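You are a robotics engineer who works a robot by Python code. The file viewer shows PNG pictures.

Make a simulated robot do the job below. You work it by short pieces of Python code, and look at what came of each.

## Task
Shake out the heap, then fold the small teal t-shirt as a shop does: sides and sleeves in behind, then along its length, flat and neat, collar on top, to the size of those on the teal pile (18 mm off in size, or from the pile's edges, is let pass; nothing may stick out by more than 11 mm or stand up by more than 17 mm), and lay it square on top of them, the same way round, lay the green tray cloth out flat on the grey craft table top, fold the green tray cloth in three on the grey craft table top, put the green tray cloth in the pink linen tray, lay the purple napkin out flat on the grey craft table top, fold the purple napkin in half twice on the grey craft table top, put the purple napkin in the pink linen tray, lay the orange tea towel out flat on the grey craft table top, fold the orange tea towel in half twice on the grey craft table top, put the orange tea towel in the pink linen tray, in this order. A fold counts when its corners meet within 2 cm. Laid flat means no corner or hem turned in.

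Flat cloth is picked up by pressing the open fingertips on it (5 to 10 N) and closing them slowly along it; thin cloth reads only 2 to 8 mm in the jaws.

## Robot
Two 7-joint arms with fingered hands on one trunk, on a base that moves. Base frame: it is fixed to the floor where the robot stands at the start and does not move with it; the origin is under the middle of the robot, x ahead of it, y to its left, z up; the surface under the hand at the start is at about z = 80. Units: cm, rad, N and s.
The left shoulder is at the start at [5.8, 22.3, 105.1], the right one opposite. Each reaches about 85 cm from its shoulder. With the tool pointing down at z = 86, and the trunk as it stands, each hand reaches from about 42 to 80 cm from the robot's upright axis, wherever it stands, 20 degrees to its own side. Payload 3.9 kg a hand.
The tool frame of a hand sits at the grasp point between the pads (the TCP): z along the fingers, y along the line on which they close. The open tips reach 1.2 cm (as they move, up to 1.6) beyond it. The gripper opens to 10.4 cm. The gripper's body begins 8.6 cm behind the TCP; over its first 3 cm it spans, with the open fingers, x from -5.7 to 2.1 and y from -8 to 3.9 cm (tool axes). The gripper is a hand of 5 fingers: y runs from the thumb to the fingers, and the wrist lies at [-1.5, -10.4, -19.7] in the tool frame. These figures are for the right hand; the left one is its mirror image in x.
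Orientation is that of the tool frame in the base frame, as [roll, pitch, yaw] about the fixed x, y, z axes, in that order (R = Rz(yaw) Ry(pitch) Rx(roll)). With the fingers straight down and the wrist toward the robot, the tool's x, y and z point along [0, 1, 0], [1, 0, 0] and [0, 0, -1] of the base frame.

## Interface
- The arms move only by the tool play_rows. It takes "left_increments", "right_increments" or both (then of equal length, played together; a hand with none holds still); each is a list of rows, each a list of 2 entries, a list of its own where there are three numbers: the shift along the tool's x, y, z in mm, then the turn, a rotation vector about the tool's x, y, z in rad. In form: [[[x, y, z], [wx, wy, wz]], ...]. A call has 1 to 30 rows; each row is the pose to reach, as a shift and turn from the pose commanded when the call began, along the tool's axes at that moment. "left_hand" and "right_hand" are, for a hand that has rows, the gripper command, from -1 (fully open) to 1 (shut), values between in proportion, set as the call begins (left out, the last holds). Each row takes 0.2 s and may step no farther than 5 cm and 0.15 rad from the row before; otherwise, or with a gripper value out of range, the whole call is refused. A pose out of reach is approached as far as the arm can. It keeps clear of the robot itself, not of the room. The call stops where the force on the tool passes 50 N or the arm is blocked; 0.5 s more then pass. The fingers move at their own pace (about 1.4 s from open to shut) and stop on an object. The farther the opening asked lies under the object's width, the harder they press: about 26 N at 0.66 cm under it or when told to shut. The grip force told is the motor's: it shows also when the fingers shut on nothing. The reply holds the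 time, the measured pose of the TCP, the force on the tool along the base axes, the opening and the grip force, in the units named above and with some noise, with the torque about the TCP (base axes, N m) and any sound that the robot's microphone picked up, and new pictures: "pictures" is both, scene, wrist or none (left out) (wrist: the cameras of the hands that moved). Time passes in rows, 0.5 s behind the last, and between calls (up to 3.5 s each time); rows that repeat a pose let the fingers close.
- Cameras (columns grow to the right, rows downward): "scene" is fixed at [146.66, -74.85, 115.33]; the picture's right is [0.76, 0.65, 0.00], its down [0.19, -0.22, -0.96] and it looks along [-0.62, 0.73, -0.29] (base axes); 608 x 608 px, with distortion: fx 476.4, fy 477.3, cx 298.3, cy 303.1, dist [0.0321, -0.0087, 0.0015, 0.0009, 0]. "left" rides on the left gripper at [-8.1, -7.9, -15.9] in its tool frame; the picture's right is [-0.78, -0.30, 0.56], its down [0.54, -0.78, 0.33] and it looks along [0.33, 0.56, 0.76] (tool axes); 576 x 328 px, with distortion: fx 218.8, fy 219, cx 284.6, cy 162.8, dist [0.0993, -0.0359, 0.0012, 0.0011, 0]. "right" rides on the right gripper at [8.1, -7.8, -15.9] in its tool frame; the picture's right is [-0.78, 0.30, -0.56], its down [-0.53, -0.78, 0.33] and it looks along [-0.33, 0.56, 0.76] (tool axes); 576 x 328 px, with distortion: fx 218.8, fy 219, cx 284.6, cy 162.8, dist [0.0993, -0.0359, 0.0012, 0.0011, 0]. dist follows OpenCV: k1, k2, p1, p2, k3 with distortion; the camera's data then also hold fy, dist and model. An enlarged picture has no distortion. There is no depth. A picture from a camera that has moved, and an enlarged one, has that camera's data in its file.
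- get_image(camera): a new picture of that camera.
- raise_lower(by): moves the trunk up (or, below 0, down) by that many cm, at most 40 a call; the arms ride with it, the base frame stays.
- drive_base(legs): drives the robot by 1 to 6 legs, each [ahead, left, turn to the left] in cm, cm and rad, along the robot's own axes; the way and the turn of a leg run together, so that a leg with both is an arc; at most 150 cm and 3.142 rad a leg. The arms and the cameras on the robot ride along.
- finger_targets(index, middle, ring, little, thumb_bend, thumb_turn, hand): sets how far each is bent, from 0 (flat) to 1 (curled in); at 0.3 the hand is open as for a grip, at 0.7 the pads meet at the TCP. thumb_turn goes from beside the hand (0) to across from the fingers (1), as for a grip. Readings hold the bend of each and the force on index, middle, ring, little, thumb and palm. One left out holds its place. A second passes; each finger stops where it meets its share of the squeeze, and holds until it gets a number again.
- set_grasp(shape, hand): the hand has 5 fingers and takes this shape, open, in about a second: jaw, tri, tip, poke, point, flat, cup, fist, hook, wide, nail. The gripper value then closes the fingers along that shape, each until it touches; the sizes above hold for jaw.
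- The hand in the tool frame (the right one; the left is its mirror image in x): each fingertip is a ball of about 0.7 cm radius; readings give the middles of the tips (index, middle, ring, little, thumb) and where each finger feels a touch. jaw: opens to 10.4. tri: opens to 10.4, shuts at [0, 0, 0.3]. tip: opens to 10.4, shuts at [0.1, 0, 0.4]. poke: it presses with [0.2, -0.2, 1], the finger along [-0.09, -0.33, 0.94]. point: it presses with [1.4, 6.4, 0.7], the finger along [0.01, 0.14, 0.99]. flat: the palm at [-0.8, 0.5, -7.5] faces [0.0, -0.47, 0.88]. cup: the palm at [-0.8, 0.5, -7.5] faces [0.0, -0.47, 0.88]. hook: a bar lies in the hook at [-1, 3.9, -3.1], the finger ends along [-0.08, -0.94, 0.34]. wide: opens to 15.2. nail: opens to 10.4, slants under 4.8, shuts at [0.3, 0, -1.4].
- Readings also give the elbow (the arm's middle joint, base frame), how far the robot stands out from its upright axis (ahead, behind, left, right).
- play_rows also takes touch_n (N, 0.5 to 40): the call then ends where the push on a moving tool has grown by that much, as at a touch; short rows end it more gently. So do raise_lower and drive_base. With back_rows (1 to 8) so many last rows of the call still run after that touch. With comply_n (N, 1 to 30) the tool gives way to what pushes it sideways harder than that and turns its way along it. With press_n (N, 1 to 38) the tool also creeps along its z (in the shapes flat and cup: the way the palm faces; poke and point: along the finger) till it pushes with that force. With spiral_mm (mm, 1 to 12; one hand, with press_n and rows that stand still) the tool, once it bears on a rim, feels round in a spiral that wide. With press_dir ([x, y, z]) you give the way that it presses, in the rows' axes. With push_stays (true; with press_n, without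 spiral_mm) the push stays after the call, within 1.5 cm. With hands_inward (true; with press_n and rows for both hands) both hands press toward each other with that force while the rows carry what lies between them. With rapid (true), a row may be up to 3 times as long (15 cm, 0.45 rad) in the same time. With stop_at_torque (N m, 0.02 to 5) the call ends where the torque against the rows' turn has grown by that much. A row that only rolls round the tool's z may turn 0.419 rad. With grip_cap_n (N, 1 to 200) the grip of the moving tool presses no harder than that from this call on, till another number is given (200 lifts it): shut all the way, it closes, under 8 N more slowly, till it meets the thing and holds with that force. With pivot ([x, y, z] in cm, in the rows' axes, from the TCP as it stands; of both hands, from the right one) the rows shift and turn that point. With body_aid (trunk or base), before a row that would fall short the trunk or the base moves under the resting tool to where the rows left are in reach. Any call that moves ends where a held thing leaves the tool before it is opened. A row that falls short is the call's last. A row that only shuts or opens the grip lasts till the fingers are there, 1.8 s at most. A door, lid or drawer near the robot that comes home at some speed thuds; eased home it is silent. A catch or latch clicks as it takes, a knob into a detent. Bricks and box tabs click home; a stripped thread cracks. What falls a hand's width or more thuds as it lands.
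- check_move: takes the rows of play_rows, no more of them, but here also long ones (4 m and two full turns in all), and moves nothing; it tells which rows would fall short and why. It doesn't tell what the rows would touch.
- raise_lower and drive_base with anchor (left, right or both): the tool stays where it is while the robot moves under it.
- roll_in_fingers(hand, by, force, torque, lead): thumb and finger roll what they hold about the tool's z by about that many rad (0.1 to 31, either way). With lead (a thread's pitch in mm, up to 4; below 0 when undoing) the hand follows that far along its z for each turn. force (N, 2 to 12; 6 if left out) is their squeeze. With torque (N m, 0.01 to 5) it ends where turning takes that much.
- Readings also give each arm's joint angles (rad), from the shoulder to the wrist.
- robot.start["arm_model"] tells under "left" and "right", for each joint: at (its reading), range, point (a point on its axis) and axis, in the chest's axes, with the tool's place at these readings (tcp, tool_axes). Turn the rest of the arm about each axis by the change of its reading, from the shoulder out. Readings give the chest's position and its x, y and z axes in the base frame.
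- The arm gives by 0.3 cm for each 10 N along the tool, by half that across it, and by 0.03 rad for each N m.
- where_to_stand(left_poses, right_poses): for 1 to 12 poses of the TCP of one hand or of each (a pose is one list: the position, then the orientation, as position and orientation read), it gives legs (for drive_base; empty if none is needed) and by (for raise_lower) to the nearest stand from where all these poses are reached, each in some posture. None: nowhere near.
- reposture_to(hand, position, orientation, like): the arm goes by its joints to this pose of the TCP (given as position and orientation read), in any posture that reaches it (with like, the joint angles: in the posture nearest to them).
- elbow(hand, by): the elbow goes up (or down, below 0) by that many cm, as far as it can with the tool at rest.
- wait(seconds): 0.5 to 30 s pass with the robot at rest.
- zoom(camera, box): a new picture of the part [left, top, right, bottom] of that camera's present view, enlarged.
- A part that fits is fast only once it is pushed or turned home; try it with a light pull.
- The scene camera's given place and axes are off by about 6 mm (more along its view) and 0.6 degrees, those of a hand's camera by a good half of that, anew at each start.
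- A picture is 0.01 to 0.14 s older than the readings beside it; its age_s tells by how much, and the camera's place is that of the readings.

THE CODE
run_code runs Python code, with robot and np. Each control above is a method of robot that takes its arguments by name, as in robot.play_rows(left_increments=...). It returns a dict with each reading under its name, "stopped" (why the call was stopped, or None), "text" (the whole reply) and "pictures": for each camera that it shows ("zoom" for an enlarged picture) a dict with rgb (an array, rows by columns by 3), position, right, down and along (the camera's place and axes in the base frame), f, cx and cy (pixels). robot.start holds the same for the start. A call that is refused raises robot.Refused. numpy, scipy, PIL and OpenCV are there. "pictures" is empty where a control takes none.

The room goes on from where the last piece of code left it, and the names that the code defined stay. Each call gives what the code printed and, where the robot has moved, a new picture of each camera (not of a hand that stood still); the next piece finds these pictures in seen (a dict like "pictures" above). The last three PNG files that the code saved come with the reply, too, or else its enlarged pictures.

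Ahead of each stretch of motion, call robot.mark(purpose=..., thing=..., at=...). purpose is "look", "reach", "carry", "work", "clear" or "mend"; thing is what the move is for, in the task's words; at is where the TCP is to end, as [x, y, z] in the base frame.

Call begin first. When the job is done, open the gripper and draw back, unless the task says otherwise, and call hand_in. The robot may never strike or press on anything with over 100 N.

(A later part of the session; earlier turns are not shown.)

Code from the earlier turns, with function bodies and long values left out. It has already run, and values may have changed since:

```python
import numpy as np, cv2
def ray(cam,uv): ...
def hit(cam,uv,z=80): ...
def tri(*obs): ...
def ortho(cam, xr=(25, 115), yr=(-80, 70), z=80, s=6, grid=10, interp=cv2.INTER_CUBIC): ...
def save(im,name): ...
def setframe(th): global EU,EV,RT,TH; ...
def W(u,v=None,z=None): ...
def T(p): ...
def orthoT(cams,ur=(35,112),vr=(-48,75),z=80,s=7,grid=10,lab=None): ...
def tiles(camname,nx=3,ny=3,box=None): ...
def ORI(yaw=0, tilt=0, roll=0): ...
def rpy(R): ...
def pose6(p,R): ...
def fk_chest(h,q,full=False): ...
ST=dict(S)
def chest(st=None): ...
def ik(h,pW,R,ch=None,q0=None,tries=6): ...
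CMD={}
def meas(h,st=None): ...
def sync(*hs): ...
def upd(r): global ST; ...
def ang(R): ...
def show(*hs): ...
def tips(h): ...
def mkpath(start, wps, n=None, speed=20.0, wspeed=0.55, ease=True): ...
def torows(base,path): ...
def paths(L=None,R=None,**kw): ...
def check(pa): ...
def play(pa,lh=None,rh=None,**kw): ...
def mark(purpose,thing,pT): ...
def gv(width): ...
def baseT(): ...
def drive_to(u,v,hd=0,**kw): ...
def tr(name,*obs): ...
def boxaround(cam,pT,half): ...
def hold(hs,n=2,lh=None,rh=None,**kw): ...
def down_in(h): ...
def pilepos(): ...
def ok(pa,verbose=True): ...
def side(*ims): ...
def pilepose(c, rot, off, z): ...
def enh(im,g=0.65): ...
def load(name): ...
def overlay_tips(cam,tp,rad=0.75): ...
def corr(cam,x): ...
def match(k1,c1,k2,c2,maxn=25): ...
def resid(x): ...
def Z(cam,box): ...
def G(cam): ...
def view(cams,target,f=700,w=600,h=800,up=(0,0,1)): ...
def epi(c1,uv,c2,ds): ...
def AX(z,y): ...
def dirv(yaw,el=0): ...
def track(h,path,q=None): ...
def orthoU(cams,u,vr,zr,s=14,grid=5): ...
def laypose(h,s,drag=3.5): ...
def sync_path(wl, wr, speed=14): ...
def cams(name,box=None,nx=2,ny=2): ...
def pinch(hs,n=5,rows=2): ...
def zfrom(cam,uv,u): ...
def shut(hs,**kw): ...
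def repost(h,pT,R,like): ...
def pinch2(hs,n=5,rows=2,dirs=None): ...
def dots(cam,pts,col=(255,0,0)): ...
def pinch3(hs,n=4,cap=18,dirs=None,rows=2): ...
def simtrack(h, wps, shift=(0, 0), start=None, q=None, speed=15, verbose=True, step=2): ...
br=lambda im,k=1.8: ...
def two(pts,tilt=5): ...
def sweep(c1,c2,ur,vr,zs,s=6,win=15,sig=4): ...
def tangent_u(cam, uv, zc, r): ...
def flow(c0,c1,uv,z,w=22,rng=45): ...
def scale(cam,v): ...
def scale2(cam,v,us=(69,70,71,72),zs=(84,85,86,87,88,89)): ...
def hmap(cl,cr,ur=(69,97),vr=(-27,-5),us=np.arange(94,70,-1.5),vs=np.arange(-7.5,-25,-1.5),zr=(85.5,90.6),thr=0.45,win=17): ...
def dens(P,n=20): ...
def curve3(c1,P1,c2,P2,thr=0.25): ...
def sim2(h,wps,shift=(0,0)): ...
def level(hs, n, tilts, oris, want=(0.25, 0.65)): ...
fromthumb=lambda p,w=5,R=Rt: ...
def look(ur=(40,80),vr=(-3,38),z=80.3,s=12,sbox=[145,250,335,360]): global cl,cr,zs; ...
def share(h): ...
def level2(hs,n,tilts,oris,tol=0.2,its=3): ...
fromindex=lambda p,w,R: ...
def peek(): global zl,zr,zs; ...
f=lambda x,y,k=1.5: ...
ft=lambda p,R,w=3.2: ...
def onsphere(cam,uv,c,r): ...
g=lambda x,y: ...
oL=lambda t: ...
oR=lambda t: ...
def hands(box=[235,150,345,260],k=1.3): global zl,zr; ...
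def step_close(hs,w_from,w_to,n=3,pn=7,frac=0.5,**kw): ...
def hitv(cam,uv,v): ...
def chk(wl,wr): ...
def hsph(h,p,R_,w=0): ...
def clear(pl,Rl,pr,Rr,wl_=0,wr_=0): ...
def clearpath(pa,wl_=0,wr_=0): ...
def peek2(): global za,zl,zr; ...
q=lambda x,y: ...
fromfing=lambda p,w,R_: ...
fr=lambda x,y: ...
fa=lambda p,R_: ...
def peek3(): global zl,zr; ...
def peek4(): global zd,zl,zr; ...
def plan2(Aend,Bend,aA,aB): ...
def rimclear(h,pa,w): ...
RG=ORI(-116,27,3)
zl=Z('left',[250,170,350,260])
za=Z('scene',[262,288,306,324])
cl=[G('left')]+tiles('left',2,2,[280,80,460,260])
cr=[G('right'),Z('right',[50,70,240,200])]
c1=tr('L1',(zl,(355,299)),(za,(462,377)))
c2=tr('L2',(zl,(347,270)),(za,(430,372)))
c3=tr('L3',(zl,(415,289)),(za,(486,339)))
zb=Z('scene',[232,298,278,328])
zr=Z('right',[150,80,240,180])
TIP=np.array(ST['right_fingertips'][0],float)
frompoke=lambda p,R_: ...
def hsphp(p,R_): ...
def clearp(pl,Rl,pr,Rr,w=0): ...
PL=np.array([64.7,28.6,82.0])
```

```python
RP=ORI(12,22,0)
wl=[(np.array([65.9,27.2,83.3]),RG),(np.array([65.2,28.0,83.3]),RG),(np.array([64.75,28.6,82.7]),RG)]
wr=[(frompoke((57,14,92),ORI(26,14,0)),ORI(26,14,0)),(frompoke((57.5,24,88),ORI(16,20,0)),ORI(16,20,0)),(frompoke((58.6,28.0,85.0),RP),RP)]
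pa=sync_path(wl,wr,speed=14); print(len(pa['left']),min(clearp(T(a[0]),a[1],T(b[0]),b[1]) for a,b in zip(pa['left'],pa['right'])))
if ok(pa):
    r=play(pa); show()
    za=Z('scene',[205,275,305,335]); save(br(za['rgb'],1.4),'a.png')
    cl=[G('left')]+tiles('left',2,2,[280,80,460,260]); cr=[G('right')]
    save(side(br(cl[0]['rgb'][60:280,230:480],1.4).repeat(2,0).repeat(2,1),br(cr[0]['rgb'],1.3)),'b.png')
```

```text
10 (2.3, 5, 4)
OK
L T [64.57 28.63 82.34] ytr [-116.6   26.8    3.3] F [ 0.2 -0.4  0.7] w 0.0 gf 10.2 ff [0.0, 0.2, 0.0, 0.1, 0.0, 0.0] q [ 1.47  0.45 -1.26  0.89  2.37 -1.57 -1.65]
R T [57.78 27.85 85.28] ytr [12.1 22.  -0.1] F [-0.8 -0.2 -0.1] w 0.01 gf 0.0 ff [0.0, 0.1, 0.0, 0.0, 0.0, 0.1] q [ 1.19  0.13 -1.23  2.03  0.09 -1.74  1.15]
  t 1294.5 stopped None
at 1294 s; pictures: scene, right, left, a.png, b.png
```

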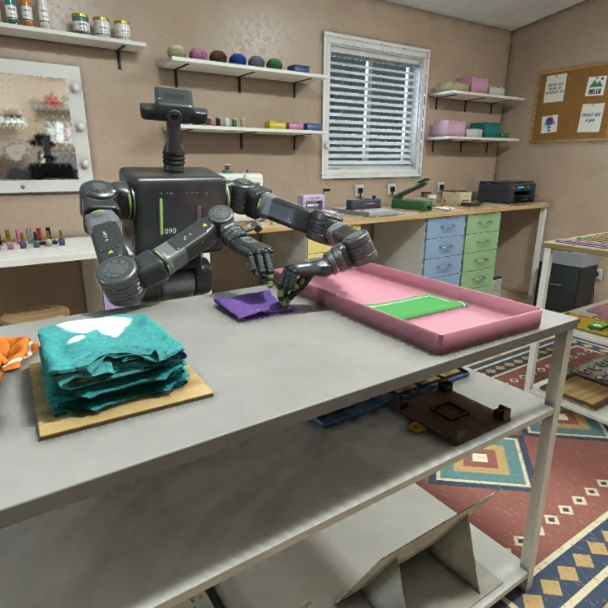

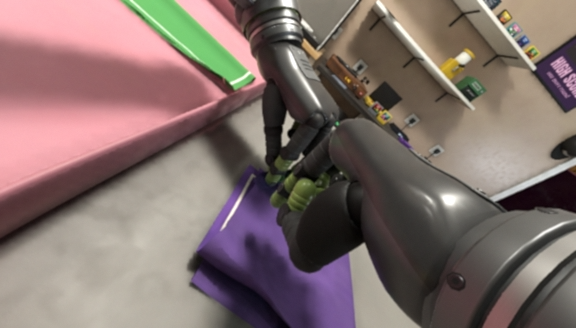

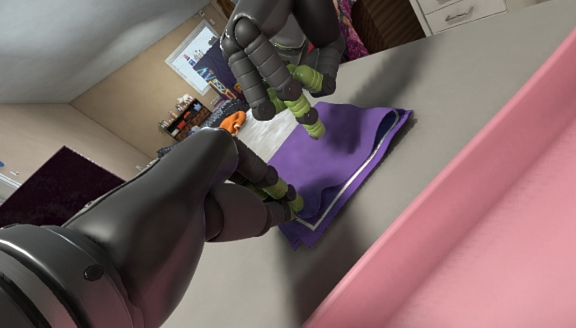

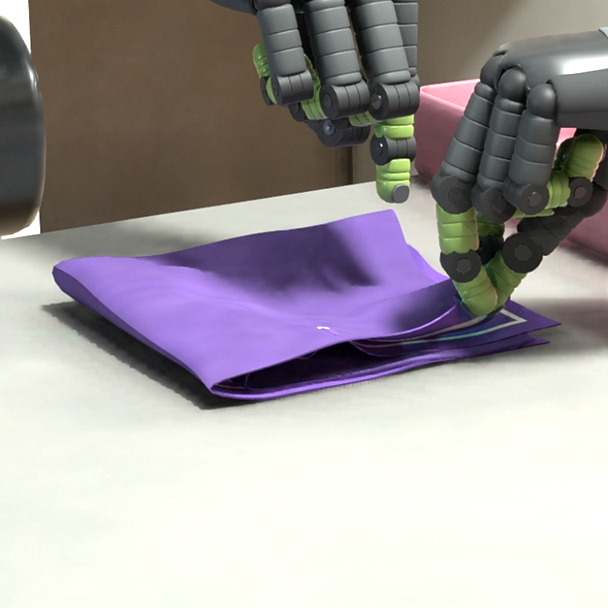

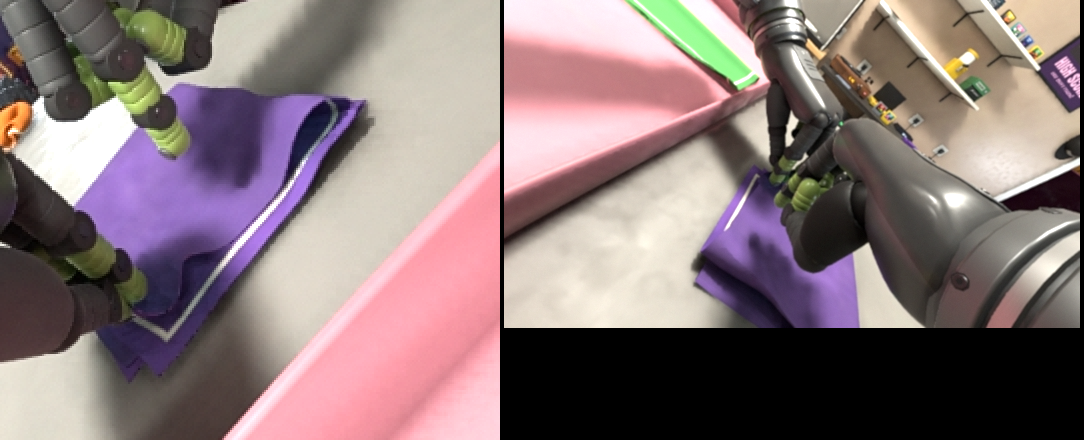

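```python
print(T(ST['right_elbow']).round(1))
zb=Z('scene',[232,296,278,326]); za=Z('scene',[262,288,306,324]); zl=Z('left',[265,170,365,265]); zl2=Z('left',[340,95,430,175])
save(br(zb['rgb'],1.8),'c.png'); save(br(za['rgb'],1.5),'b.png'); save(np.vstack([br(zl['rgb'],1.7),br(zl2['rgb'],1.5)]),'a.png')
```

```text
[43.4 -4.7 87.5]
at 1294 s; pictures: c.png, b.png, a.png
```

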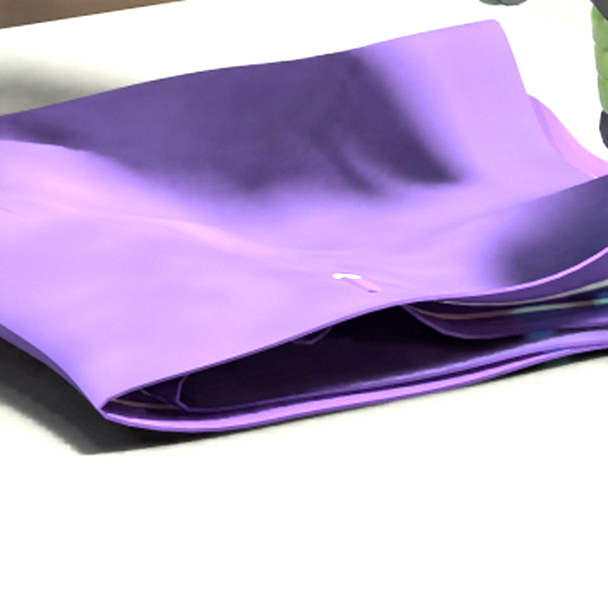

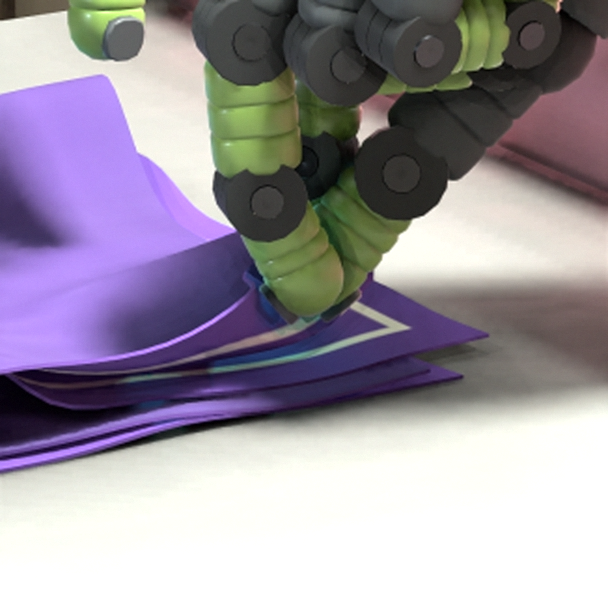

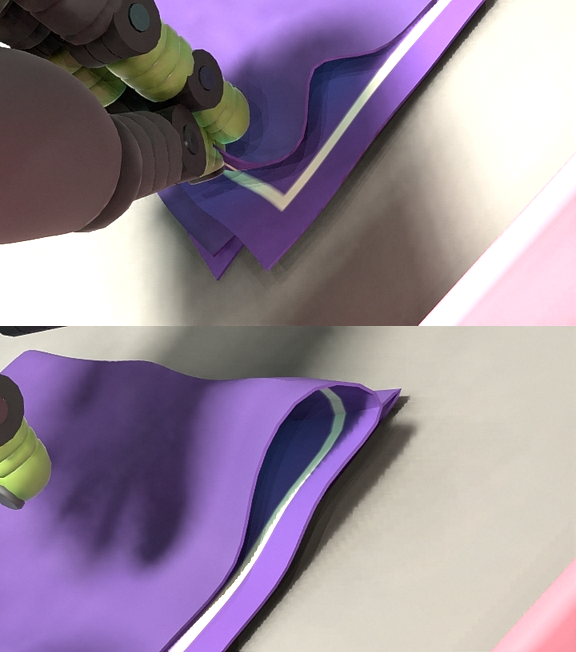

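```python
r=upd(robot.elbow(hand='right',by=9)); sync('right'); print(T(ST['right_elbow']).round(1))
mark('mend','purple napkin',(64.6,28.6,81.9))
p=T(CMD['left'][0])
r=play(paths(L=[(p+[0,0.2,-1.2],RG)],speed=2),touch_n=1.5); show('left')
r=hold(['left'],3,press_n=4,press_dir=down_in('left'),push_stays=True); show('left'); print(tips('left').round(2))
mark('mend','purple napkin',frompoke((54,28,81.7),RP))
r=play(paths(R=[(frompoke((59.0,28.2,82.6),RP),RP),(frompoke((58.2,28.2,81.85),RP),RP),(frompoke((56,28.2,81.8),RP),RP),(frompoke((54.3,28.2,81.8),RP),RP)],speed=4),touch_n=5); show(); print(tips('right')[0].round(2),T(ST['right_elbow']).round(1))
za=Z('scene',[205,275,305,335]); save(br(za['rgb'],1.4),'a.png')
zl=Z('left',[265,85,445,265]); save(br(zl['rgb'],1.5),'b.png')
```

```text
[46.6 -6.5 95.9]
  STOPPED: stopped in row 4 (left hand): the force on the tool changed by as much as was asked; the commanded pose now lies on the row's line, as far along as the tool got
L T [64.67 28.73 81.62] ytr [-116.5   26.8    3.3] F [-1.  -0.2  1.1] w 0.0 gf 10.2 ff [0.0, 0.0, 0.1, 0.1, 0.0, 0.0] q [ 1.46  0.44 -1.25  0.88  2.36 -1.58 -1.66]
  t 1296.9 stopped stopped in row 4 (left hand): the force on the tool changed by as much as was asked; the commanded pose now lies on the row's line, as far along as the tool got
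L T [64.81 28.73 81.59] ytr [-116.6   26.8    3.4] F [ 0.1 -0.1  4. ] w 0.0 gf 10.4 ff [0.0, 0.0, 0.0, 0.1, 0.1, 0.0] q [ 1.45  0.44 -1.25  0.87  2.36 -1.58 -1.66]
  t 1297.7 stopped None
[[63.91 28.95 81.16]
 [65.62 27.97 81.24]
 [68.26 30.78 87.4 ]
 [69.49 30.72 87.86]
 [64.92 28.76 81.11]]
L T [64.81 28.73 81.59] ytr [-116.6   26.8    3.4] F [ 0.  -0.1  4.2] w 0.0 gf 10.4 ff [0.1, 0.0, 0.1, 0.0, 0.0, 0.1] q [ 1.45  0.44 -1.25  0.87  2.36 -1.58 -1.67]
R T [53.68 27.99 81.96] ytr [11.9 22.2 -0.2] F [-0.7  0.9 -0.2] w 0.01 gf 0.1 ff [0.0, 0.1, 0.0, 0.0, 0.0, 0.1] q [ 1.39  0.17 -1.57  2.12  0.19 -1.76  1.52]
  t 1301.2 stopped None
[53.72 28.31 81.7 ] [45.7 -6.2 92.9]
at 1301 s; pictures: scene, right, left, a.png, b.png
```

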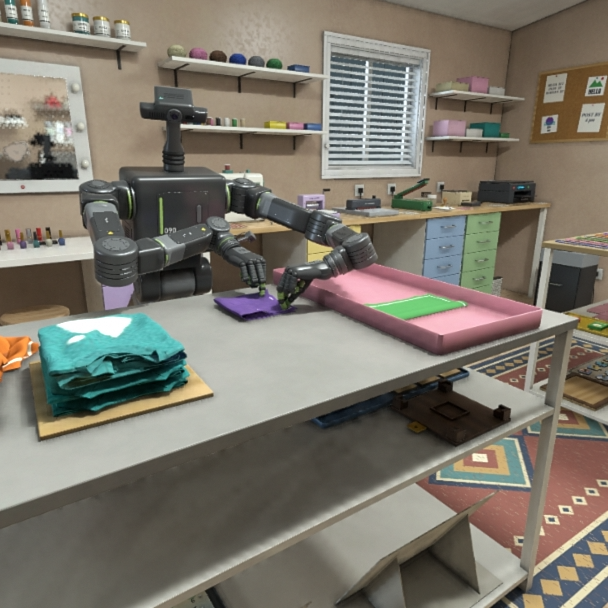

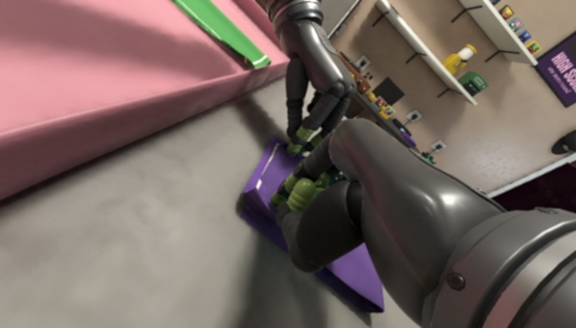

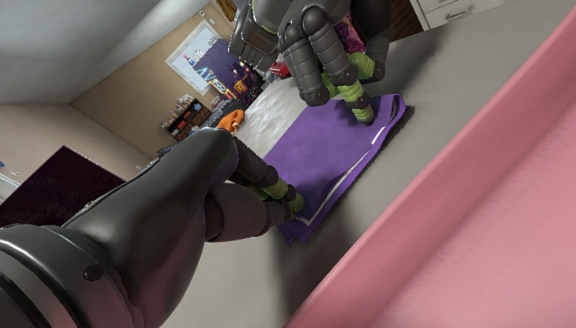

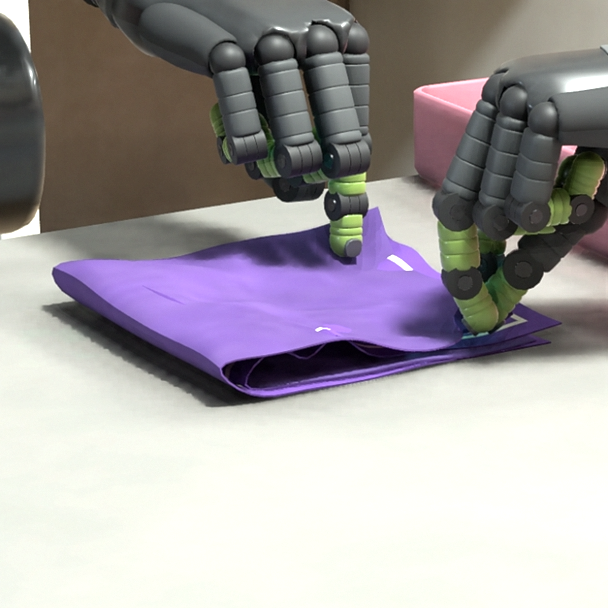

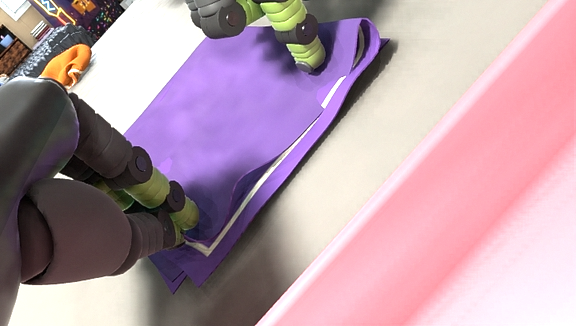

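```python
zb=Z('scene',[232,296,278,326]); save(br(zb['rgb'],1.8),'c.png')
RP2=ORI(35,24,0)
wr=[(frompoke((54.2,27.8,84.2),RP),RP),(frompoke((60,25.2,85),ORI(25,24,0)),ORI(25,24,0)),(frompoke((63.9,23.9,83.4),RP2),RP2),(frompoke((64.2,23.6,81.95),RP2),RP2)]
pa=paths(R=wr,speed=9); print(min(clearp(T(CMD['left'][0]),CMD['left'][1],T(b[0]),b[1]) for b in pa['right']))
if ok(pa):
    mark('mend','purple napkin',frompoke((64.8,18.6,81.9),RP2))
    r=play(pa); show('right')
    r=play(paths(R=[(frompoke((64.6,21,81.9),RP2),RP2),(frompoke((64.8,18.9,81.9),RP2),RP2)],speed=4),touch_n=5); show(); print(tips('right')[0].round(2),T(ST['right_elbow']).round(1))
    zb=Z('scene',[232,290,302,330]); save(br(zb['rgb'],1.6),'a.png')
```

```text
(1.5, 4, 0)
OK
R T [63.54 22.93 81.9 ] ytr [34.9 24.  -0.1] F [ 0.  -0.7 -0.1] w 0.01 gf 0.0 ff [0.0, 0.1, 0.1, 0.1, 0.1, 0.1] q [ 1.45  0.55 -1.5   1.96  0.4  -0.92  1.11]
  t 1303.8 stopped None
L T [64.82 28.7  81.59] ytr [-116.6   26.8    3.3] F [0.7 0.7 3.6] w 0.0 gf 10.1 ff [0.0, 0.1, 0.1, 0.0, 0.0, 0.0] q [ 1.46  0.44 -1.25  0.87  2.36 -1.58 -1.66]
R T [64.27 18.29 81.82] ytr [34.9 24.  -0.1] F [ 0.4 -0.4 -0.6] w 0.01 gf 0.1 ff [0.0, 0.1, 0.0, 0.1, 0.0, 0.0] q [ 1.46  0.69 -1.51  1.99  0.44 -0.82  1.07]
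  t 1306.3 stopped None
[64.19 18.61 81.56] [ 41.  -21.3  97.1]
at 1306 s; pictures: scene, right, c.png, a.png
```

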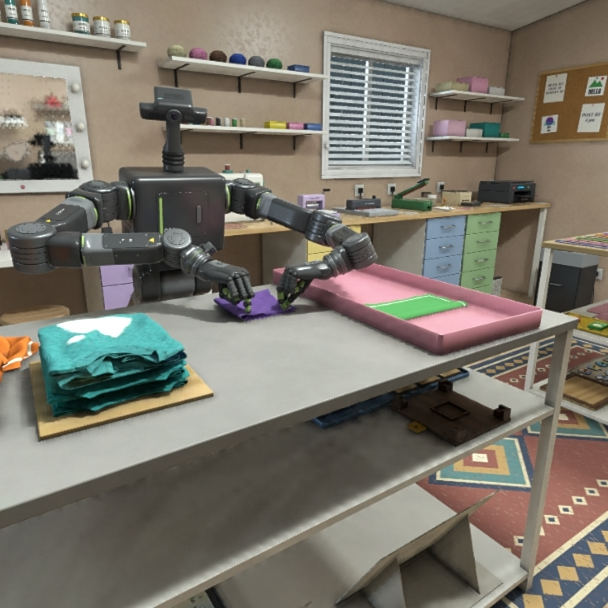

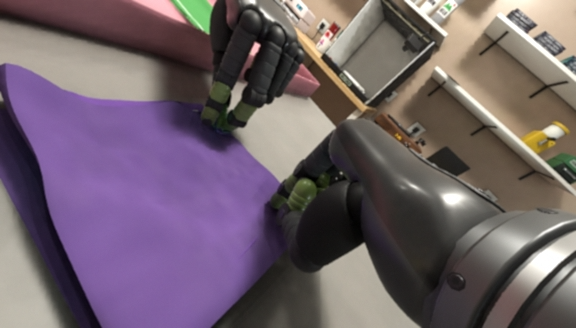

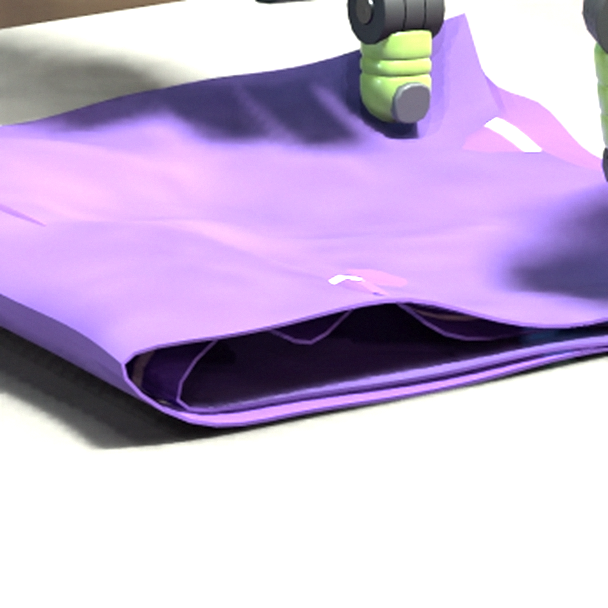

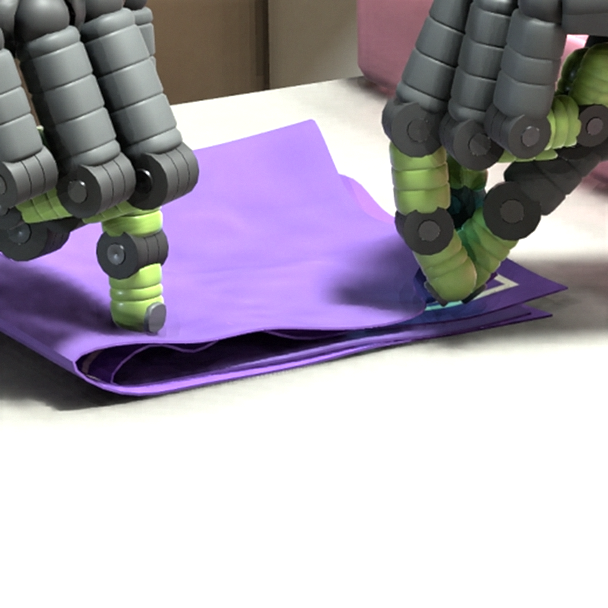

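```python
sync()
p=T(CMD['left'][0]); y=T(RG[:,1])
mark('clear','purple napkin',p+[0.8,3,4])
r=play(paths(L=[(p+[0.1,0.3,0.7],RG)],n=2))
r=play(paths(L=[(p+[0.1,0.3,1.3]-1.2*y+[0,0,0.5],RG)],n=4),lh=gv(2.4))
pr=T(CMD['right'][0])
r=play(sync_path([(p+[1.2,3.0,2.6],RG),(p+[1.5,3.6,4.5],RG)],[(pr+[-0.3,-0.3,3],RP2),(pr+[-3,-3,7],ORI(35,18,0))],speed=8)); show()
zl=Z('left',[265,160,385,280]); za=Z('scene',[268,295,302,322]); zb=Z('scene',[205,275,305,335])
save(br(zl['rgb'],1.7),'a.png'); save(br(za['rgb'],1.5),'b.png'); save(br(zb['rgb'],1.4),'c.png')
```

```text
L T [66.32 32.26 86.01] ytr [-115.8   27.2    2.7] F [0.2 1.8 0.5] w 2.63 gf 0.2 ff [0.0, 0.0, 0.0, 0.0, 0.1, 0.1] q [ 1.53  0.45 -1.21  0.76  2.37 -1.71 -1.64]
R T [61.2  15.28 88.99] ytr [34.8 18.   0.3] F [-0.6 -0.2 -0.2] w 0.01 gf 0.0 ff [0.0, 0.0, 0.0, 0.0, 0.0, 0.0] q [ 1.7   0.78 -1.5   2.12  0.82 -0.95  0.96]
  t 1310.3 stopped None
at 1310 s; pictures: scene, right, left, a.png, b.png, c.png
```

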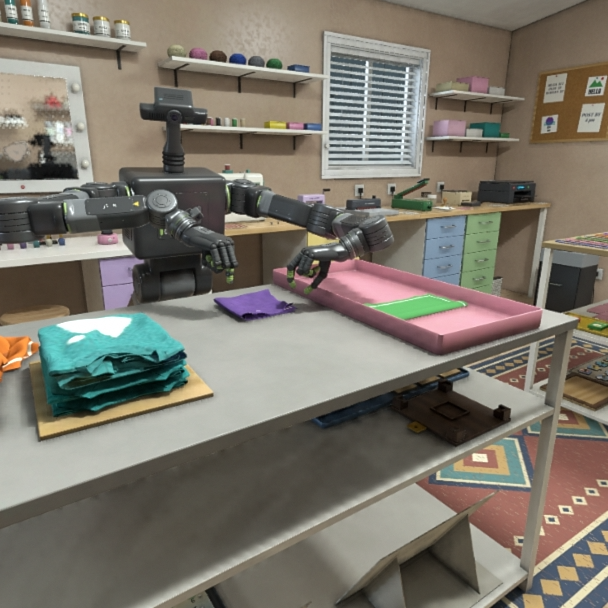

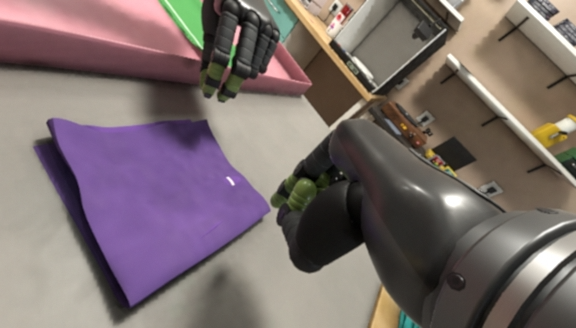

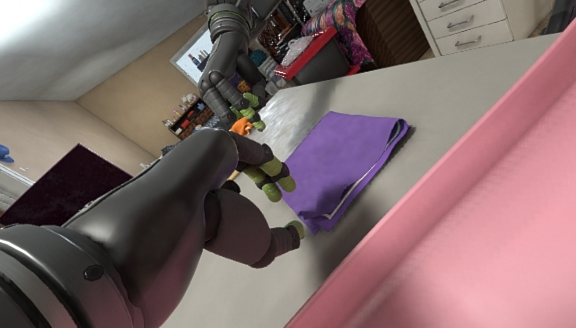

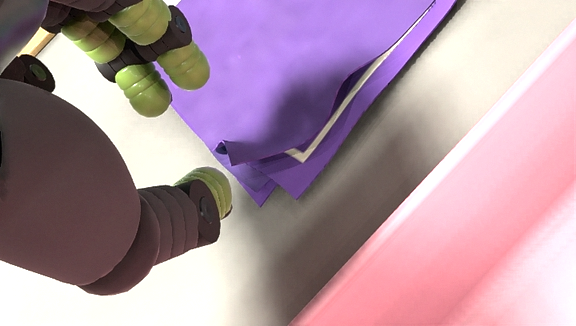

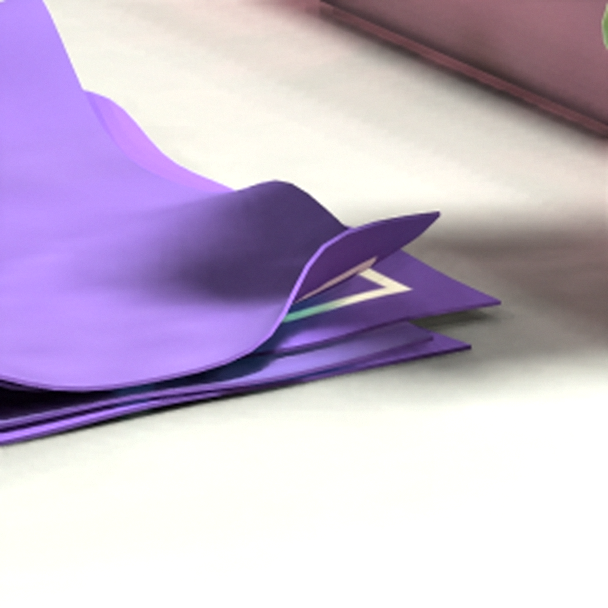

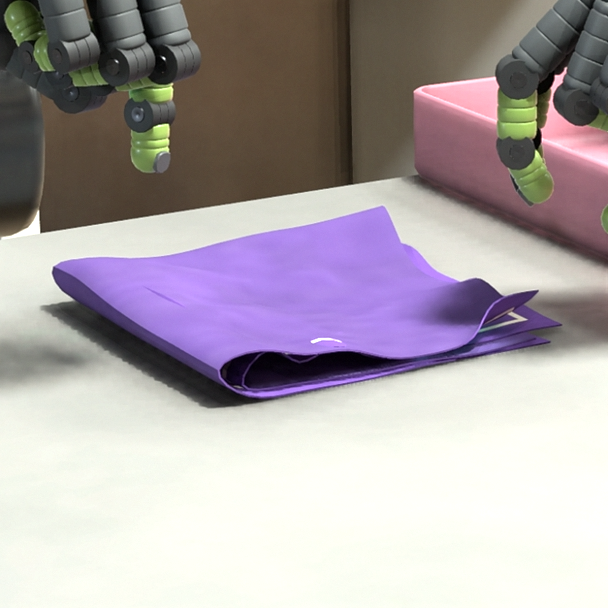

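```python
zl=Z('left',[285,195,345,245]); save(br(zl['rgb'],1.7),'a.png')
zr=Z('right',[170,105,230,150]); save(br(zr['rgb'],1.6),'b.png')
```

```text
at 1310 s; pictures: a.png, b.png
```

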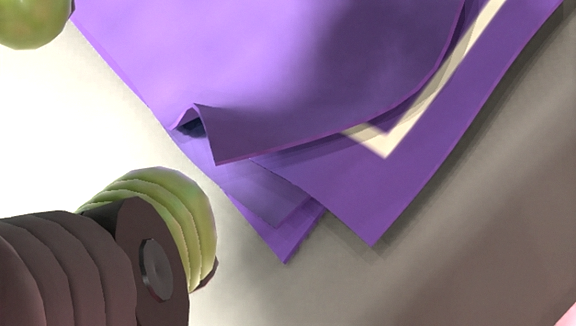

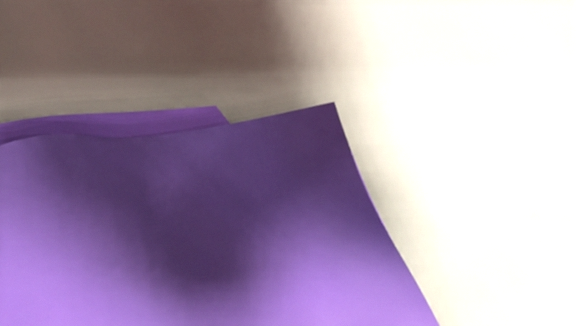

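```python
c1=tr('L1',(zl,(286,263)),(za,(471,347)))
c2=tr('L2',(zl,(277,227)),(za,(433,336)))
c3=tr('L3',(zl,(371,246)),(za,(500,302)))
c4=tr('L4',(zl,(217,164)),(za,(440,213)))
tr('L4',(zl,(217,164)),(za,(440,213)),(zr,(334,102))); tr('L3',(zl,(371,246)),(za,(500,302)),(zr,(215,106)))
cs=[c1,c2,c3,c4]
print(np.round([[np.linalg.norm((a-b)[:2]) for a in cs] for b in cs],2)); print(np.round([[np.linalg.norm((a-b)) for a in cs] for b in cs],2))
```

```text
L1 [66.7  30.55 80.1 ] [0.2 0.2]
L2 [66.41 30.04 80.29] [0.19 0.19]
L3 [65.5  31.87 80.3 ] [0.19 0.19]
L4 [66.22 30.3  82.21] [0.19 0.19]
L4 [66.28 30.23 82.21] [0.2  0.19 0.07]
L3 [65.55 31.82 80.32] [0.2  0.19 0.07]
[[0.   0.59 1.78 0.54]
 [0.59 0.   2.04 0.32]
 [1.78 2.04 0.   1.73]
 [0.54 0.32 1.73 0.  ]]
[[0.   0.61 1.79 2.17]
 [0.61 0.   2.04 1.95]
 [1.79 2.04 0.   2.57]
 [2.17 1.95 2.57 0.  ]]
at 1310 s; pictures: none, as the robot has not moved
```

```python
cr=[G('right')]+tiles('right',2,2,[20,100,290,328]); print(T(cr[0]['position']).round(1))
save(br(orthoT(cr,(47,72),(12,37),80.45,s=24,grid=5),1.3),'b.png')
zl=Z('left',[375,100,435,150]); zr=Z('right',[20,105,110,185]); za=Z('scene',[255,290,290,310])
save(np.vstack([br(zl['rgb'],1.6),br(zr['rgb'],1.6)]),'a.png')
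```

```text
[ 46.7  14.7 101.6]
at 1310 s; pictures: b.png, a.png
```

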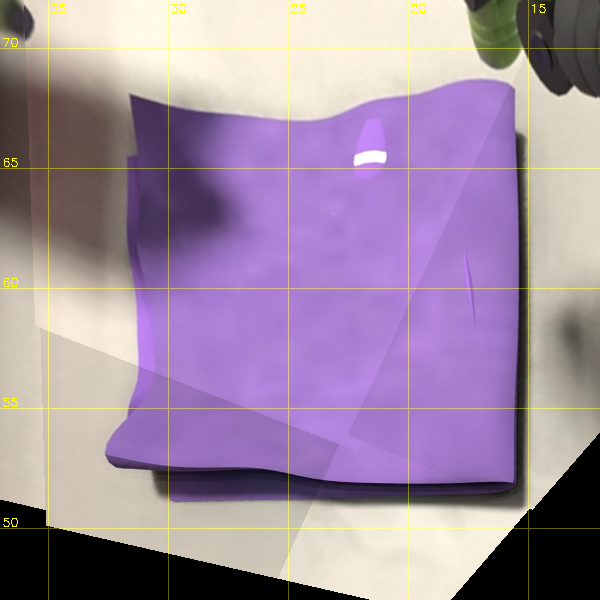

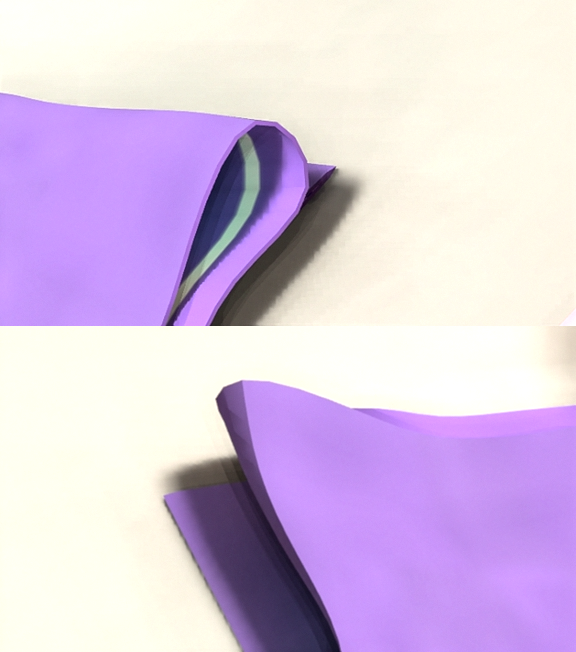

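```python
RP=ORI(25,34,0); RF=ORI(-108,27,0)
wr=[(frompoke((53,22,88),ORI(30,26,0)),ORI(30,26,0)),(frompoke((50.2,27.6,84.6),RP),RP),(frompoke((50.9,28.2,82.3),RP),RP)]
wl=[(fromthumb((66,32.8,84.2),2.6,ORI(-113,27,2)),ORI(-113,27,2)),(fromthumb((65,32.1,83.0),2.6,RF),RF),(fromthumb((64.6,31.75,82.2),2.6,RF),RF)]
pa=sync_path(wl,wr,speed=12)
print(sim2('right',wr),min(clearp(T(a[0]),a[1],T(b[0]),b[1],2.6) for a,b in zip(pa['left'],pa['right'])),rimclear('left',pa,2.6))
if ok(pa):
    mark('mend','purple napkin',wr[-1][0])
    r=play(pa); show(); print(tips('right')[0].round(2),tips('left')[4].round(2),T(ST['right_elbow']).round(1))
    zl=Z('left',[270,190,350,260]); zl2=Z('left',[370,80,450,150]); zr=Z('right',[220,150,340,250]); za=Z('scene',[245,280,305,325])
    save(np.vstack([br(zl['rgb'],1.7),br(zl2['rgb'],1.5),br(zr['rgb'],1.5)]),'a.png'); save(br(za['rgb'],1.4),'b.png')
```

```text
(np.float64(0.0), array([ 1.38,  0.29, -1.73,  2.18, -0.11, -1.65,  1.03]), array([ 1.67,  0.78, -1.48,  2.42,  0.74, -0.99,  1.54]), array([ 1.38,  0.29, -1.73,  2.3 , -0.11, -1.61,  1.54]), array([ 45., -10.,  92.])) (9.3, 3, 5) 1.4
OK
L T [64.06 30.07 83.17] ytr [-107.6   27.2   -0.3] F [-0.3  0.3  0.2] w 2.63 gf 0.1 ff [0.0, 0.0, 0.0, 0.1, 0.0, 0.0] q [ 1.44  0.56 -1.24  1.04  2.38 -1.46 -1.5 ]
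R T [50.36 27.84 82.39] ytr [25.3 33.8 -0.1] F [ 0.5 -0.8  0.9] w 0.01 gf 0.1 ff [0.0, 0.0, 0.0, 0.0, 0.0, 0.0] q [ 1.39  0.29 -1.74  2.31 -0.11 -1.6   1.54]
  t 1313.3 stopped None
[50.37 28.19 82.16] [64.48 31.59 81.95] [ 44.9 -10.2  92.9]
at 1313 s; pictures: scene, right, left, a.png, b.png
```

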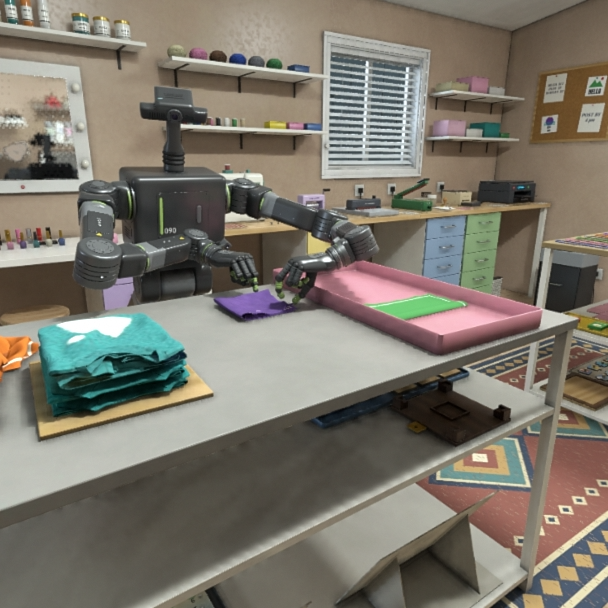

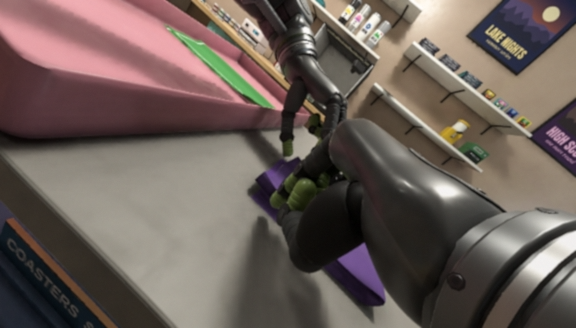

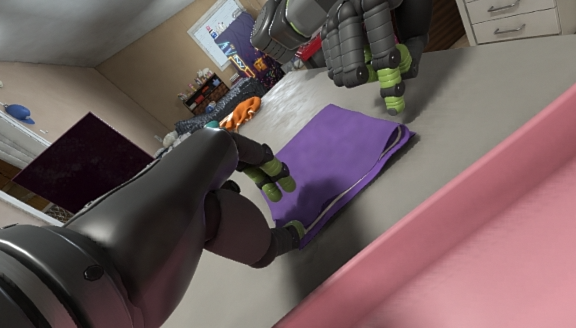

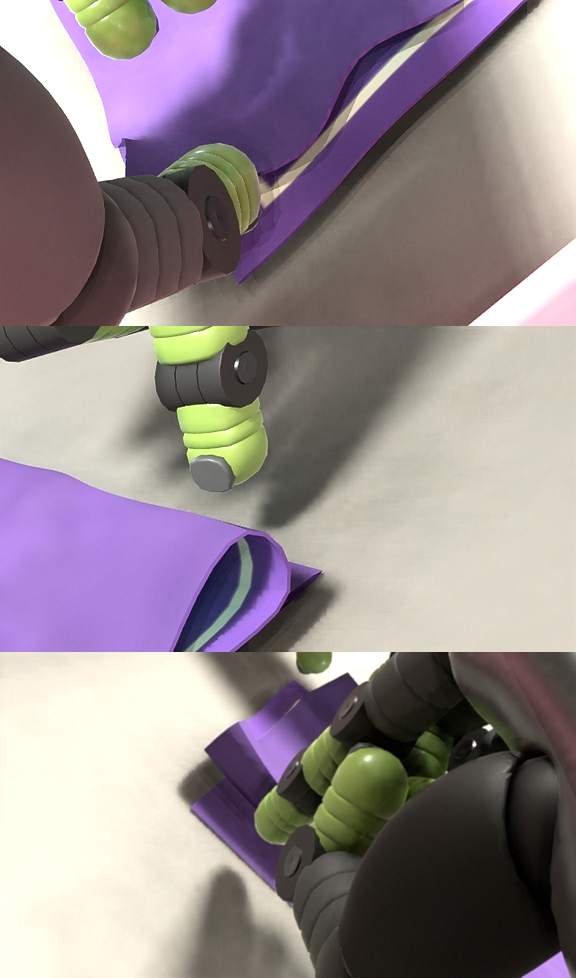

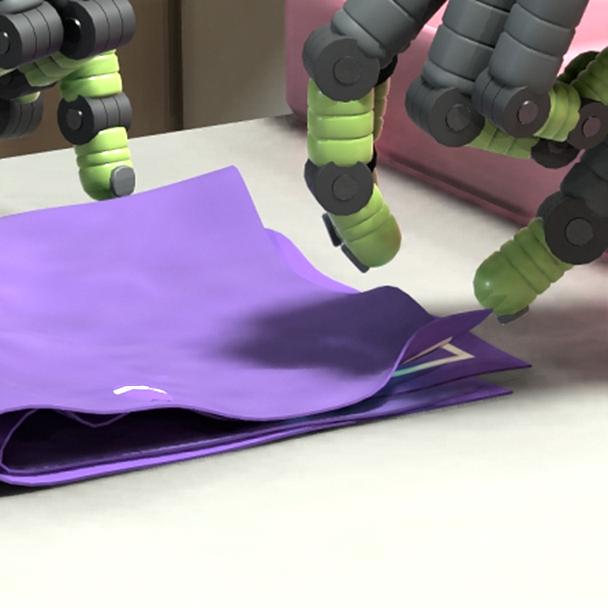

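```python
TIP=np.array(ST['right_fingertips'][0],float); print(TIP)
r=play(paths(R=[(frompoke((51.3,28.3,81.6),RP),RP),(frompoke((51.85,28.4,81.35),RP),RP),(frompoke((51.95,28.4,80.5),RP),RP)],speed=2.5),touch_n=1.5); print(tips('right')[0].round(2))
r=hold(['right'],3,press_n=5,press_dir=down_in('right'),push_stays=True); print(tips('right')[0].round(2))
mark('mend','purple napkin',fromthumb((65.6,31.0,81.0),2.6,RF))
p=T(CMD['left'][0])
r=play(paths(L=[(p+[0.05,0.05,-1.5],RF)],speed=2),touch_n=1.0); print(tips('left')[4].round(2))
zl=Z('left',[270,190,350,260]); zl2=Z('left',[370,80,450,150]); za=Z('scene',[245,280,305,325])
save(np.vstack([br(zl['rgb'],1.7),br(zl2['rgb'],1.5)]),'a.png'); save(br(za['rgb'],1.4),'b.png'); show()
```

```text
[0.31 0.   0.28]
  STOPPED: stopped in row 7 (right hand): the force on the tool changed by as much as was asked; the commanded pose now lies on the row's line, as far along as the tool got
[52.12 28.22 80.66]
[52.04 28.37 80.7 ]
  STOPPED: stopped in row 5 (left hand): the force on the tool changed by as much as was asked; the commanded pose now lies on the row's line, as far along as the tool got
[64.47 31.64 81.01]
L T [64.04 30.18 82.14] ytr [-107.8   27.1   -0.3] F [-0.7  0.3  0.4] w 2.41 gf 0.1 ff [0.0, 0.1, 0.1, 0.0, 0.1, 0.0] q [ 1.42  0.55 -1.23  1.03  2.37 -1.46 -1.52]
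R T [51.93 28.13 80.94] ytr [25.2 34.1  0.2] F [-0.6  0.5  4.6] w 0.01 gf 0.0 ff [0.0, 0.1, 0.0, 0.1, 0.1, 0.0] q [ 1.38  0.3  -1.76  2.24 -0.13 -1.53  1.56]
  t 1317.9 stopped stopped in row 5 (left hand): the force on the tool changed by as much as was asked; the commanded pose now lies on the row's line, as far along as the tool got
at 1318 s; pictures: scene, right, left, a.png, b.png
```

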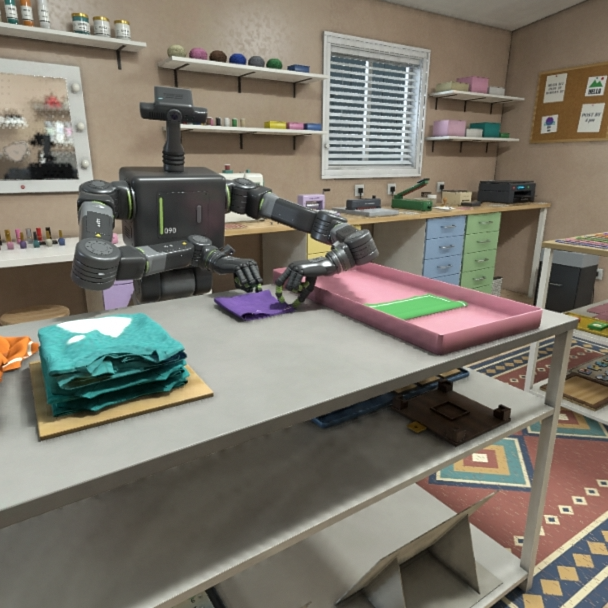

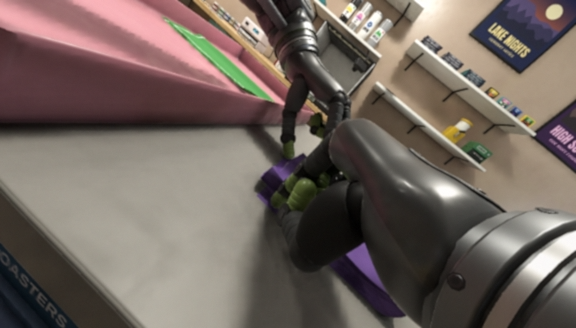

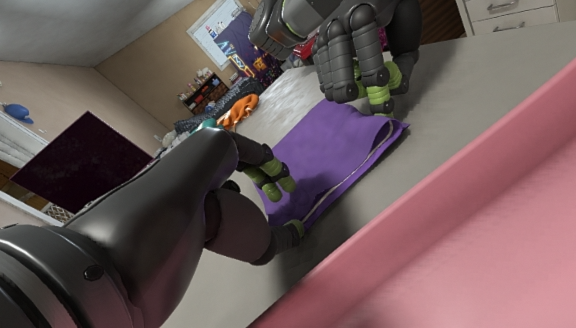

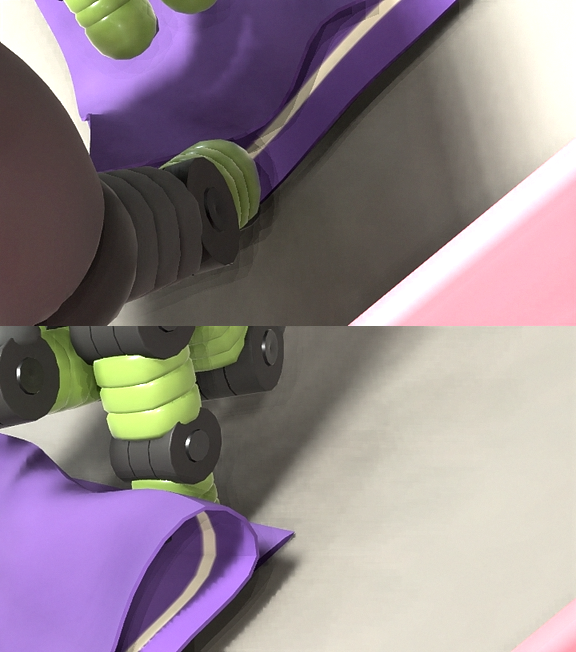

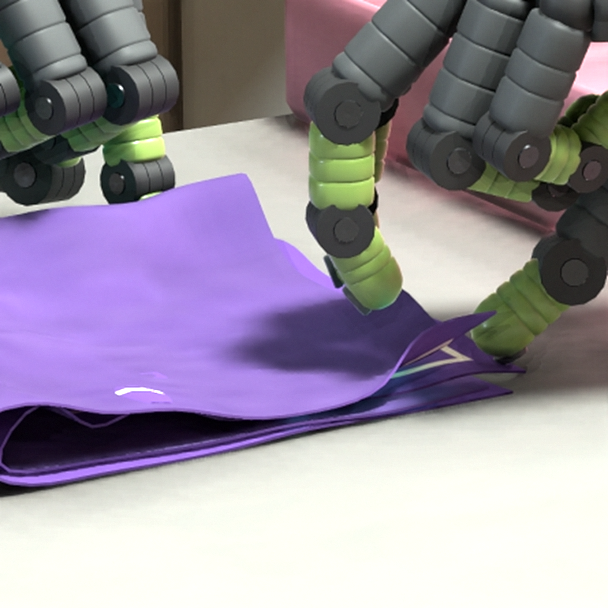

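```python
p=T(CMD['left'][0])
r=play(paths(L=[(p+[1.15,-0.8,0],RF)],n=6),press_n=1.5,press_dir=down_in('left')); print(tips('left')[4].round(2)); show()
za=Z('scene',[268,295,302,322]); save(br(za['rgb'],1.5),'b.png')
zl=Z('left',[270,190,350,260]); zl2=Z('left',[370,80,450,150]); save(np.vstack([br(zl['rgb'],1.7),br(zl2['rgb'],1.5)]),'a.png')
```

```text
[65.57 30.98 81.09]
L T [65.09 29.42 82.3 ] ytr [-107.6   27.    -0.5] F [-0.5  0.   2.8] w 2.49 gf 0.0 ff [0.0, 0.1, 0.0, 0.0, 0.7, 0.0] q [ 1.44  0.5  -1.23  0.95  2.36 -1.49 -1.54]
R T [51.94 28.12 80.97] ytr [25.2 34.1  0.2] F [-0.   0.4  4.9] w 0.01 gf 0.0 ff [0.1, 0.0, 0.0, 0.0, 0.0, 0.1] q [ 1.38  0.3  -1.76  2.24 -0.13 -1.53  1.56]
  t 1319.7 stopped None
at 1320 s; pictures: scene, left, b.png, a.png
```

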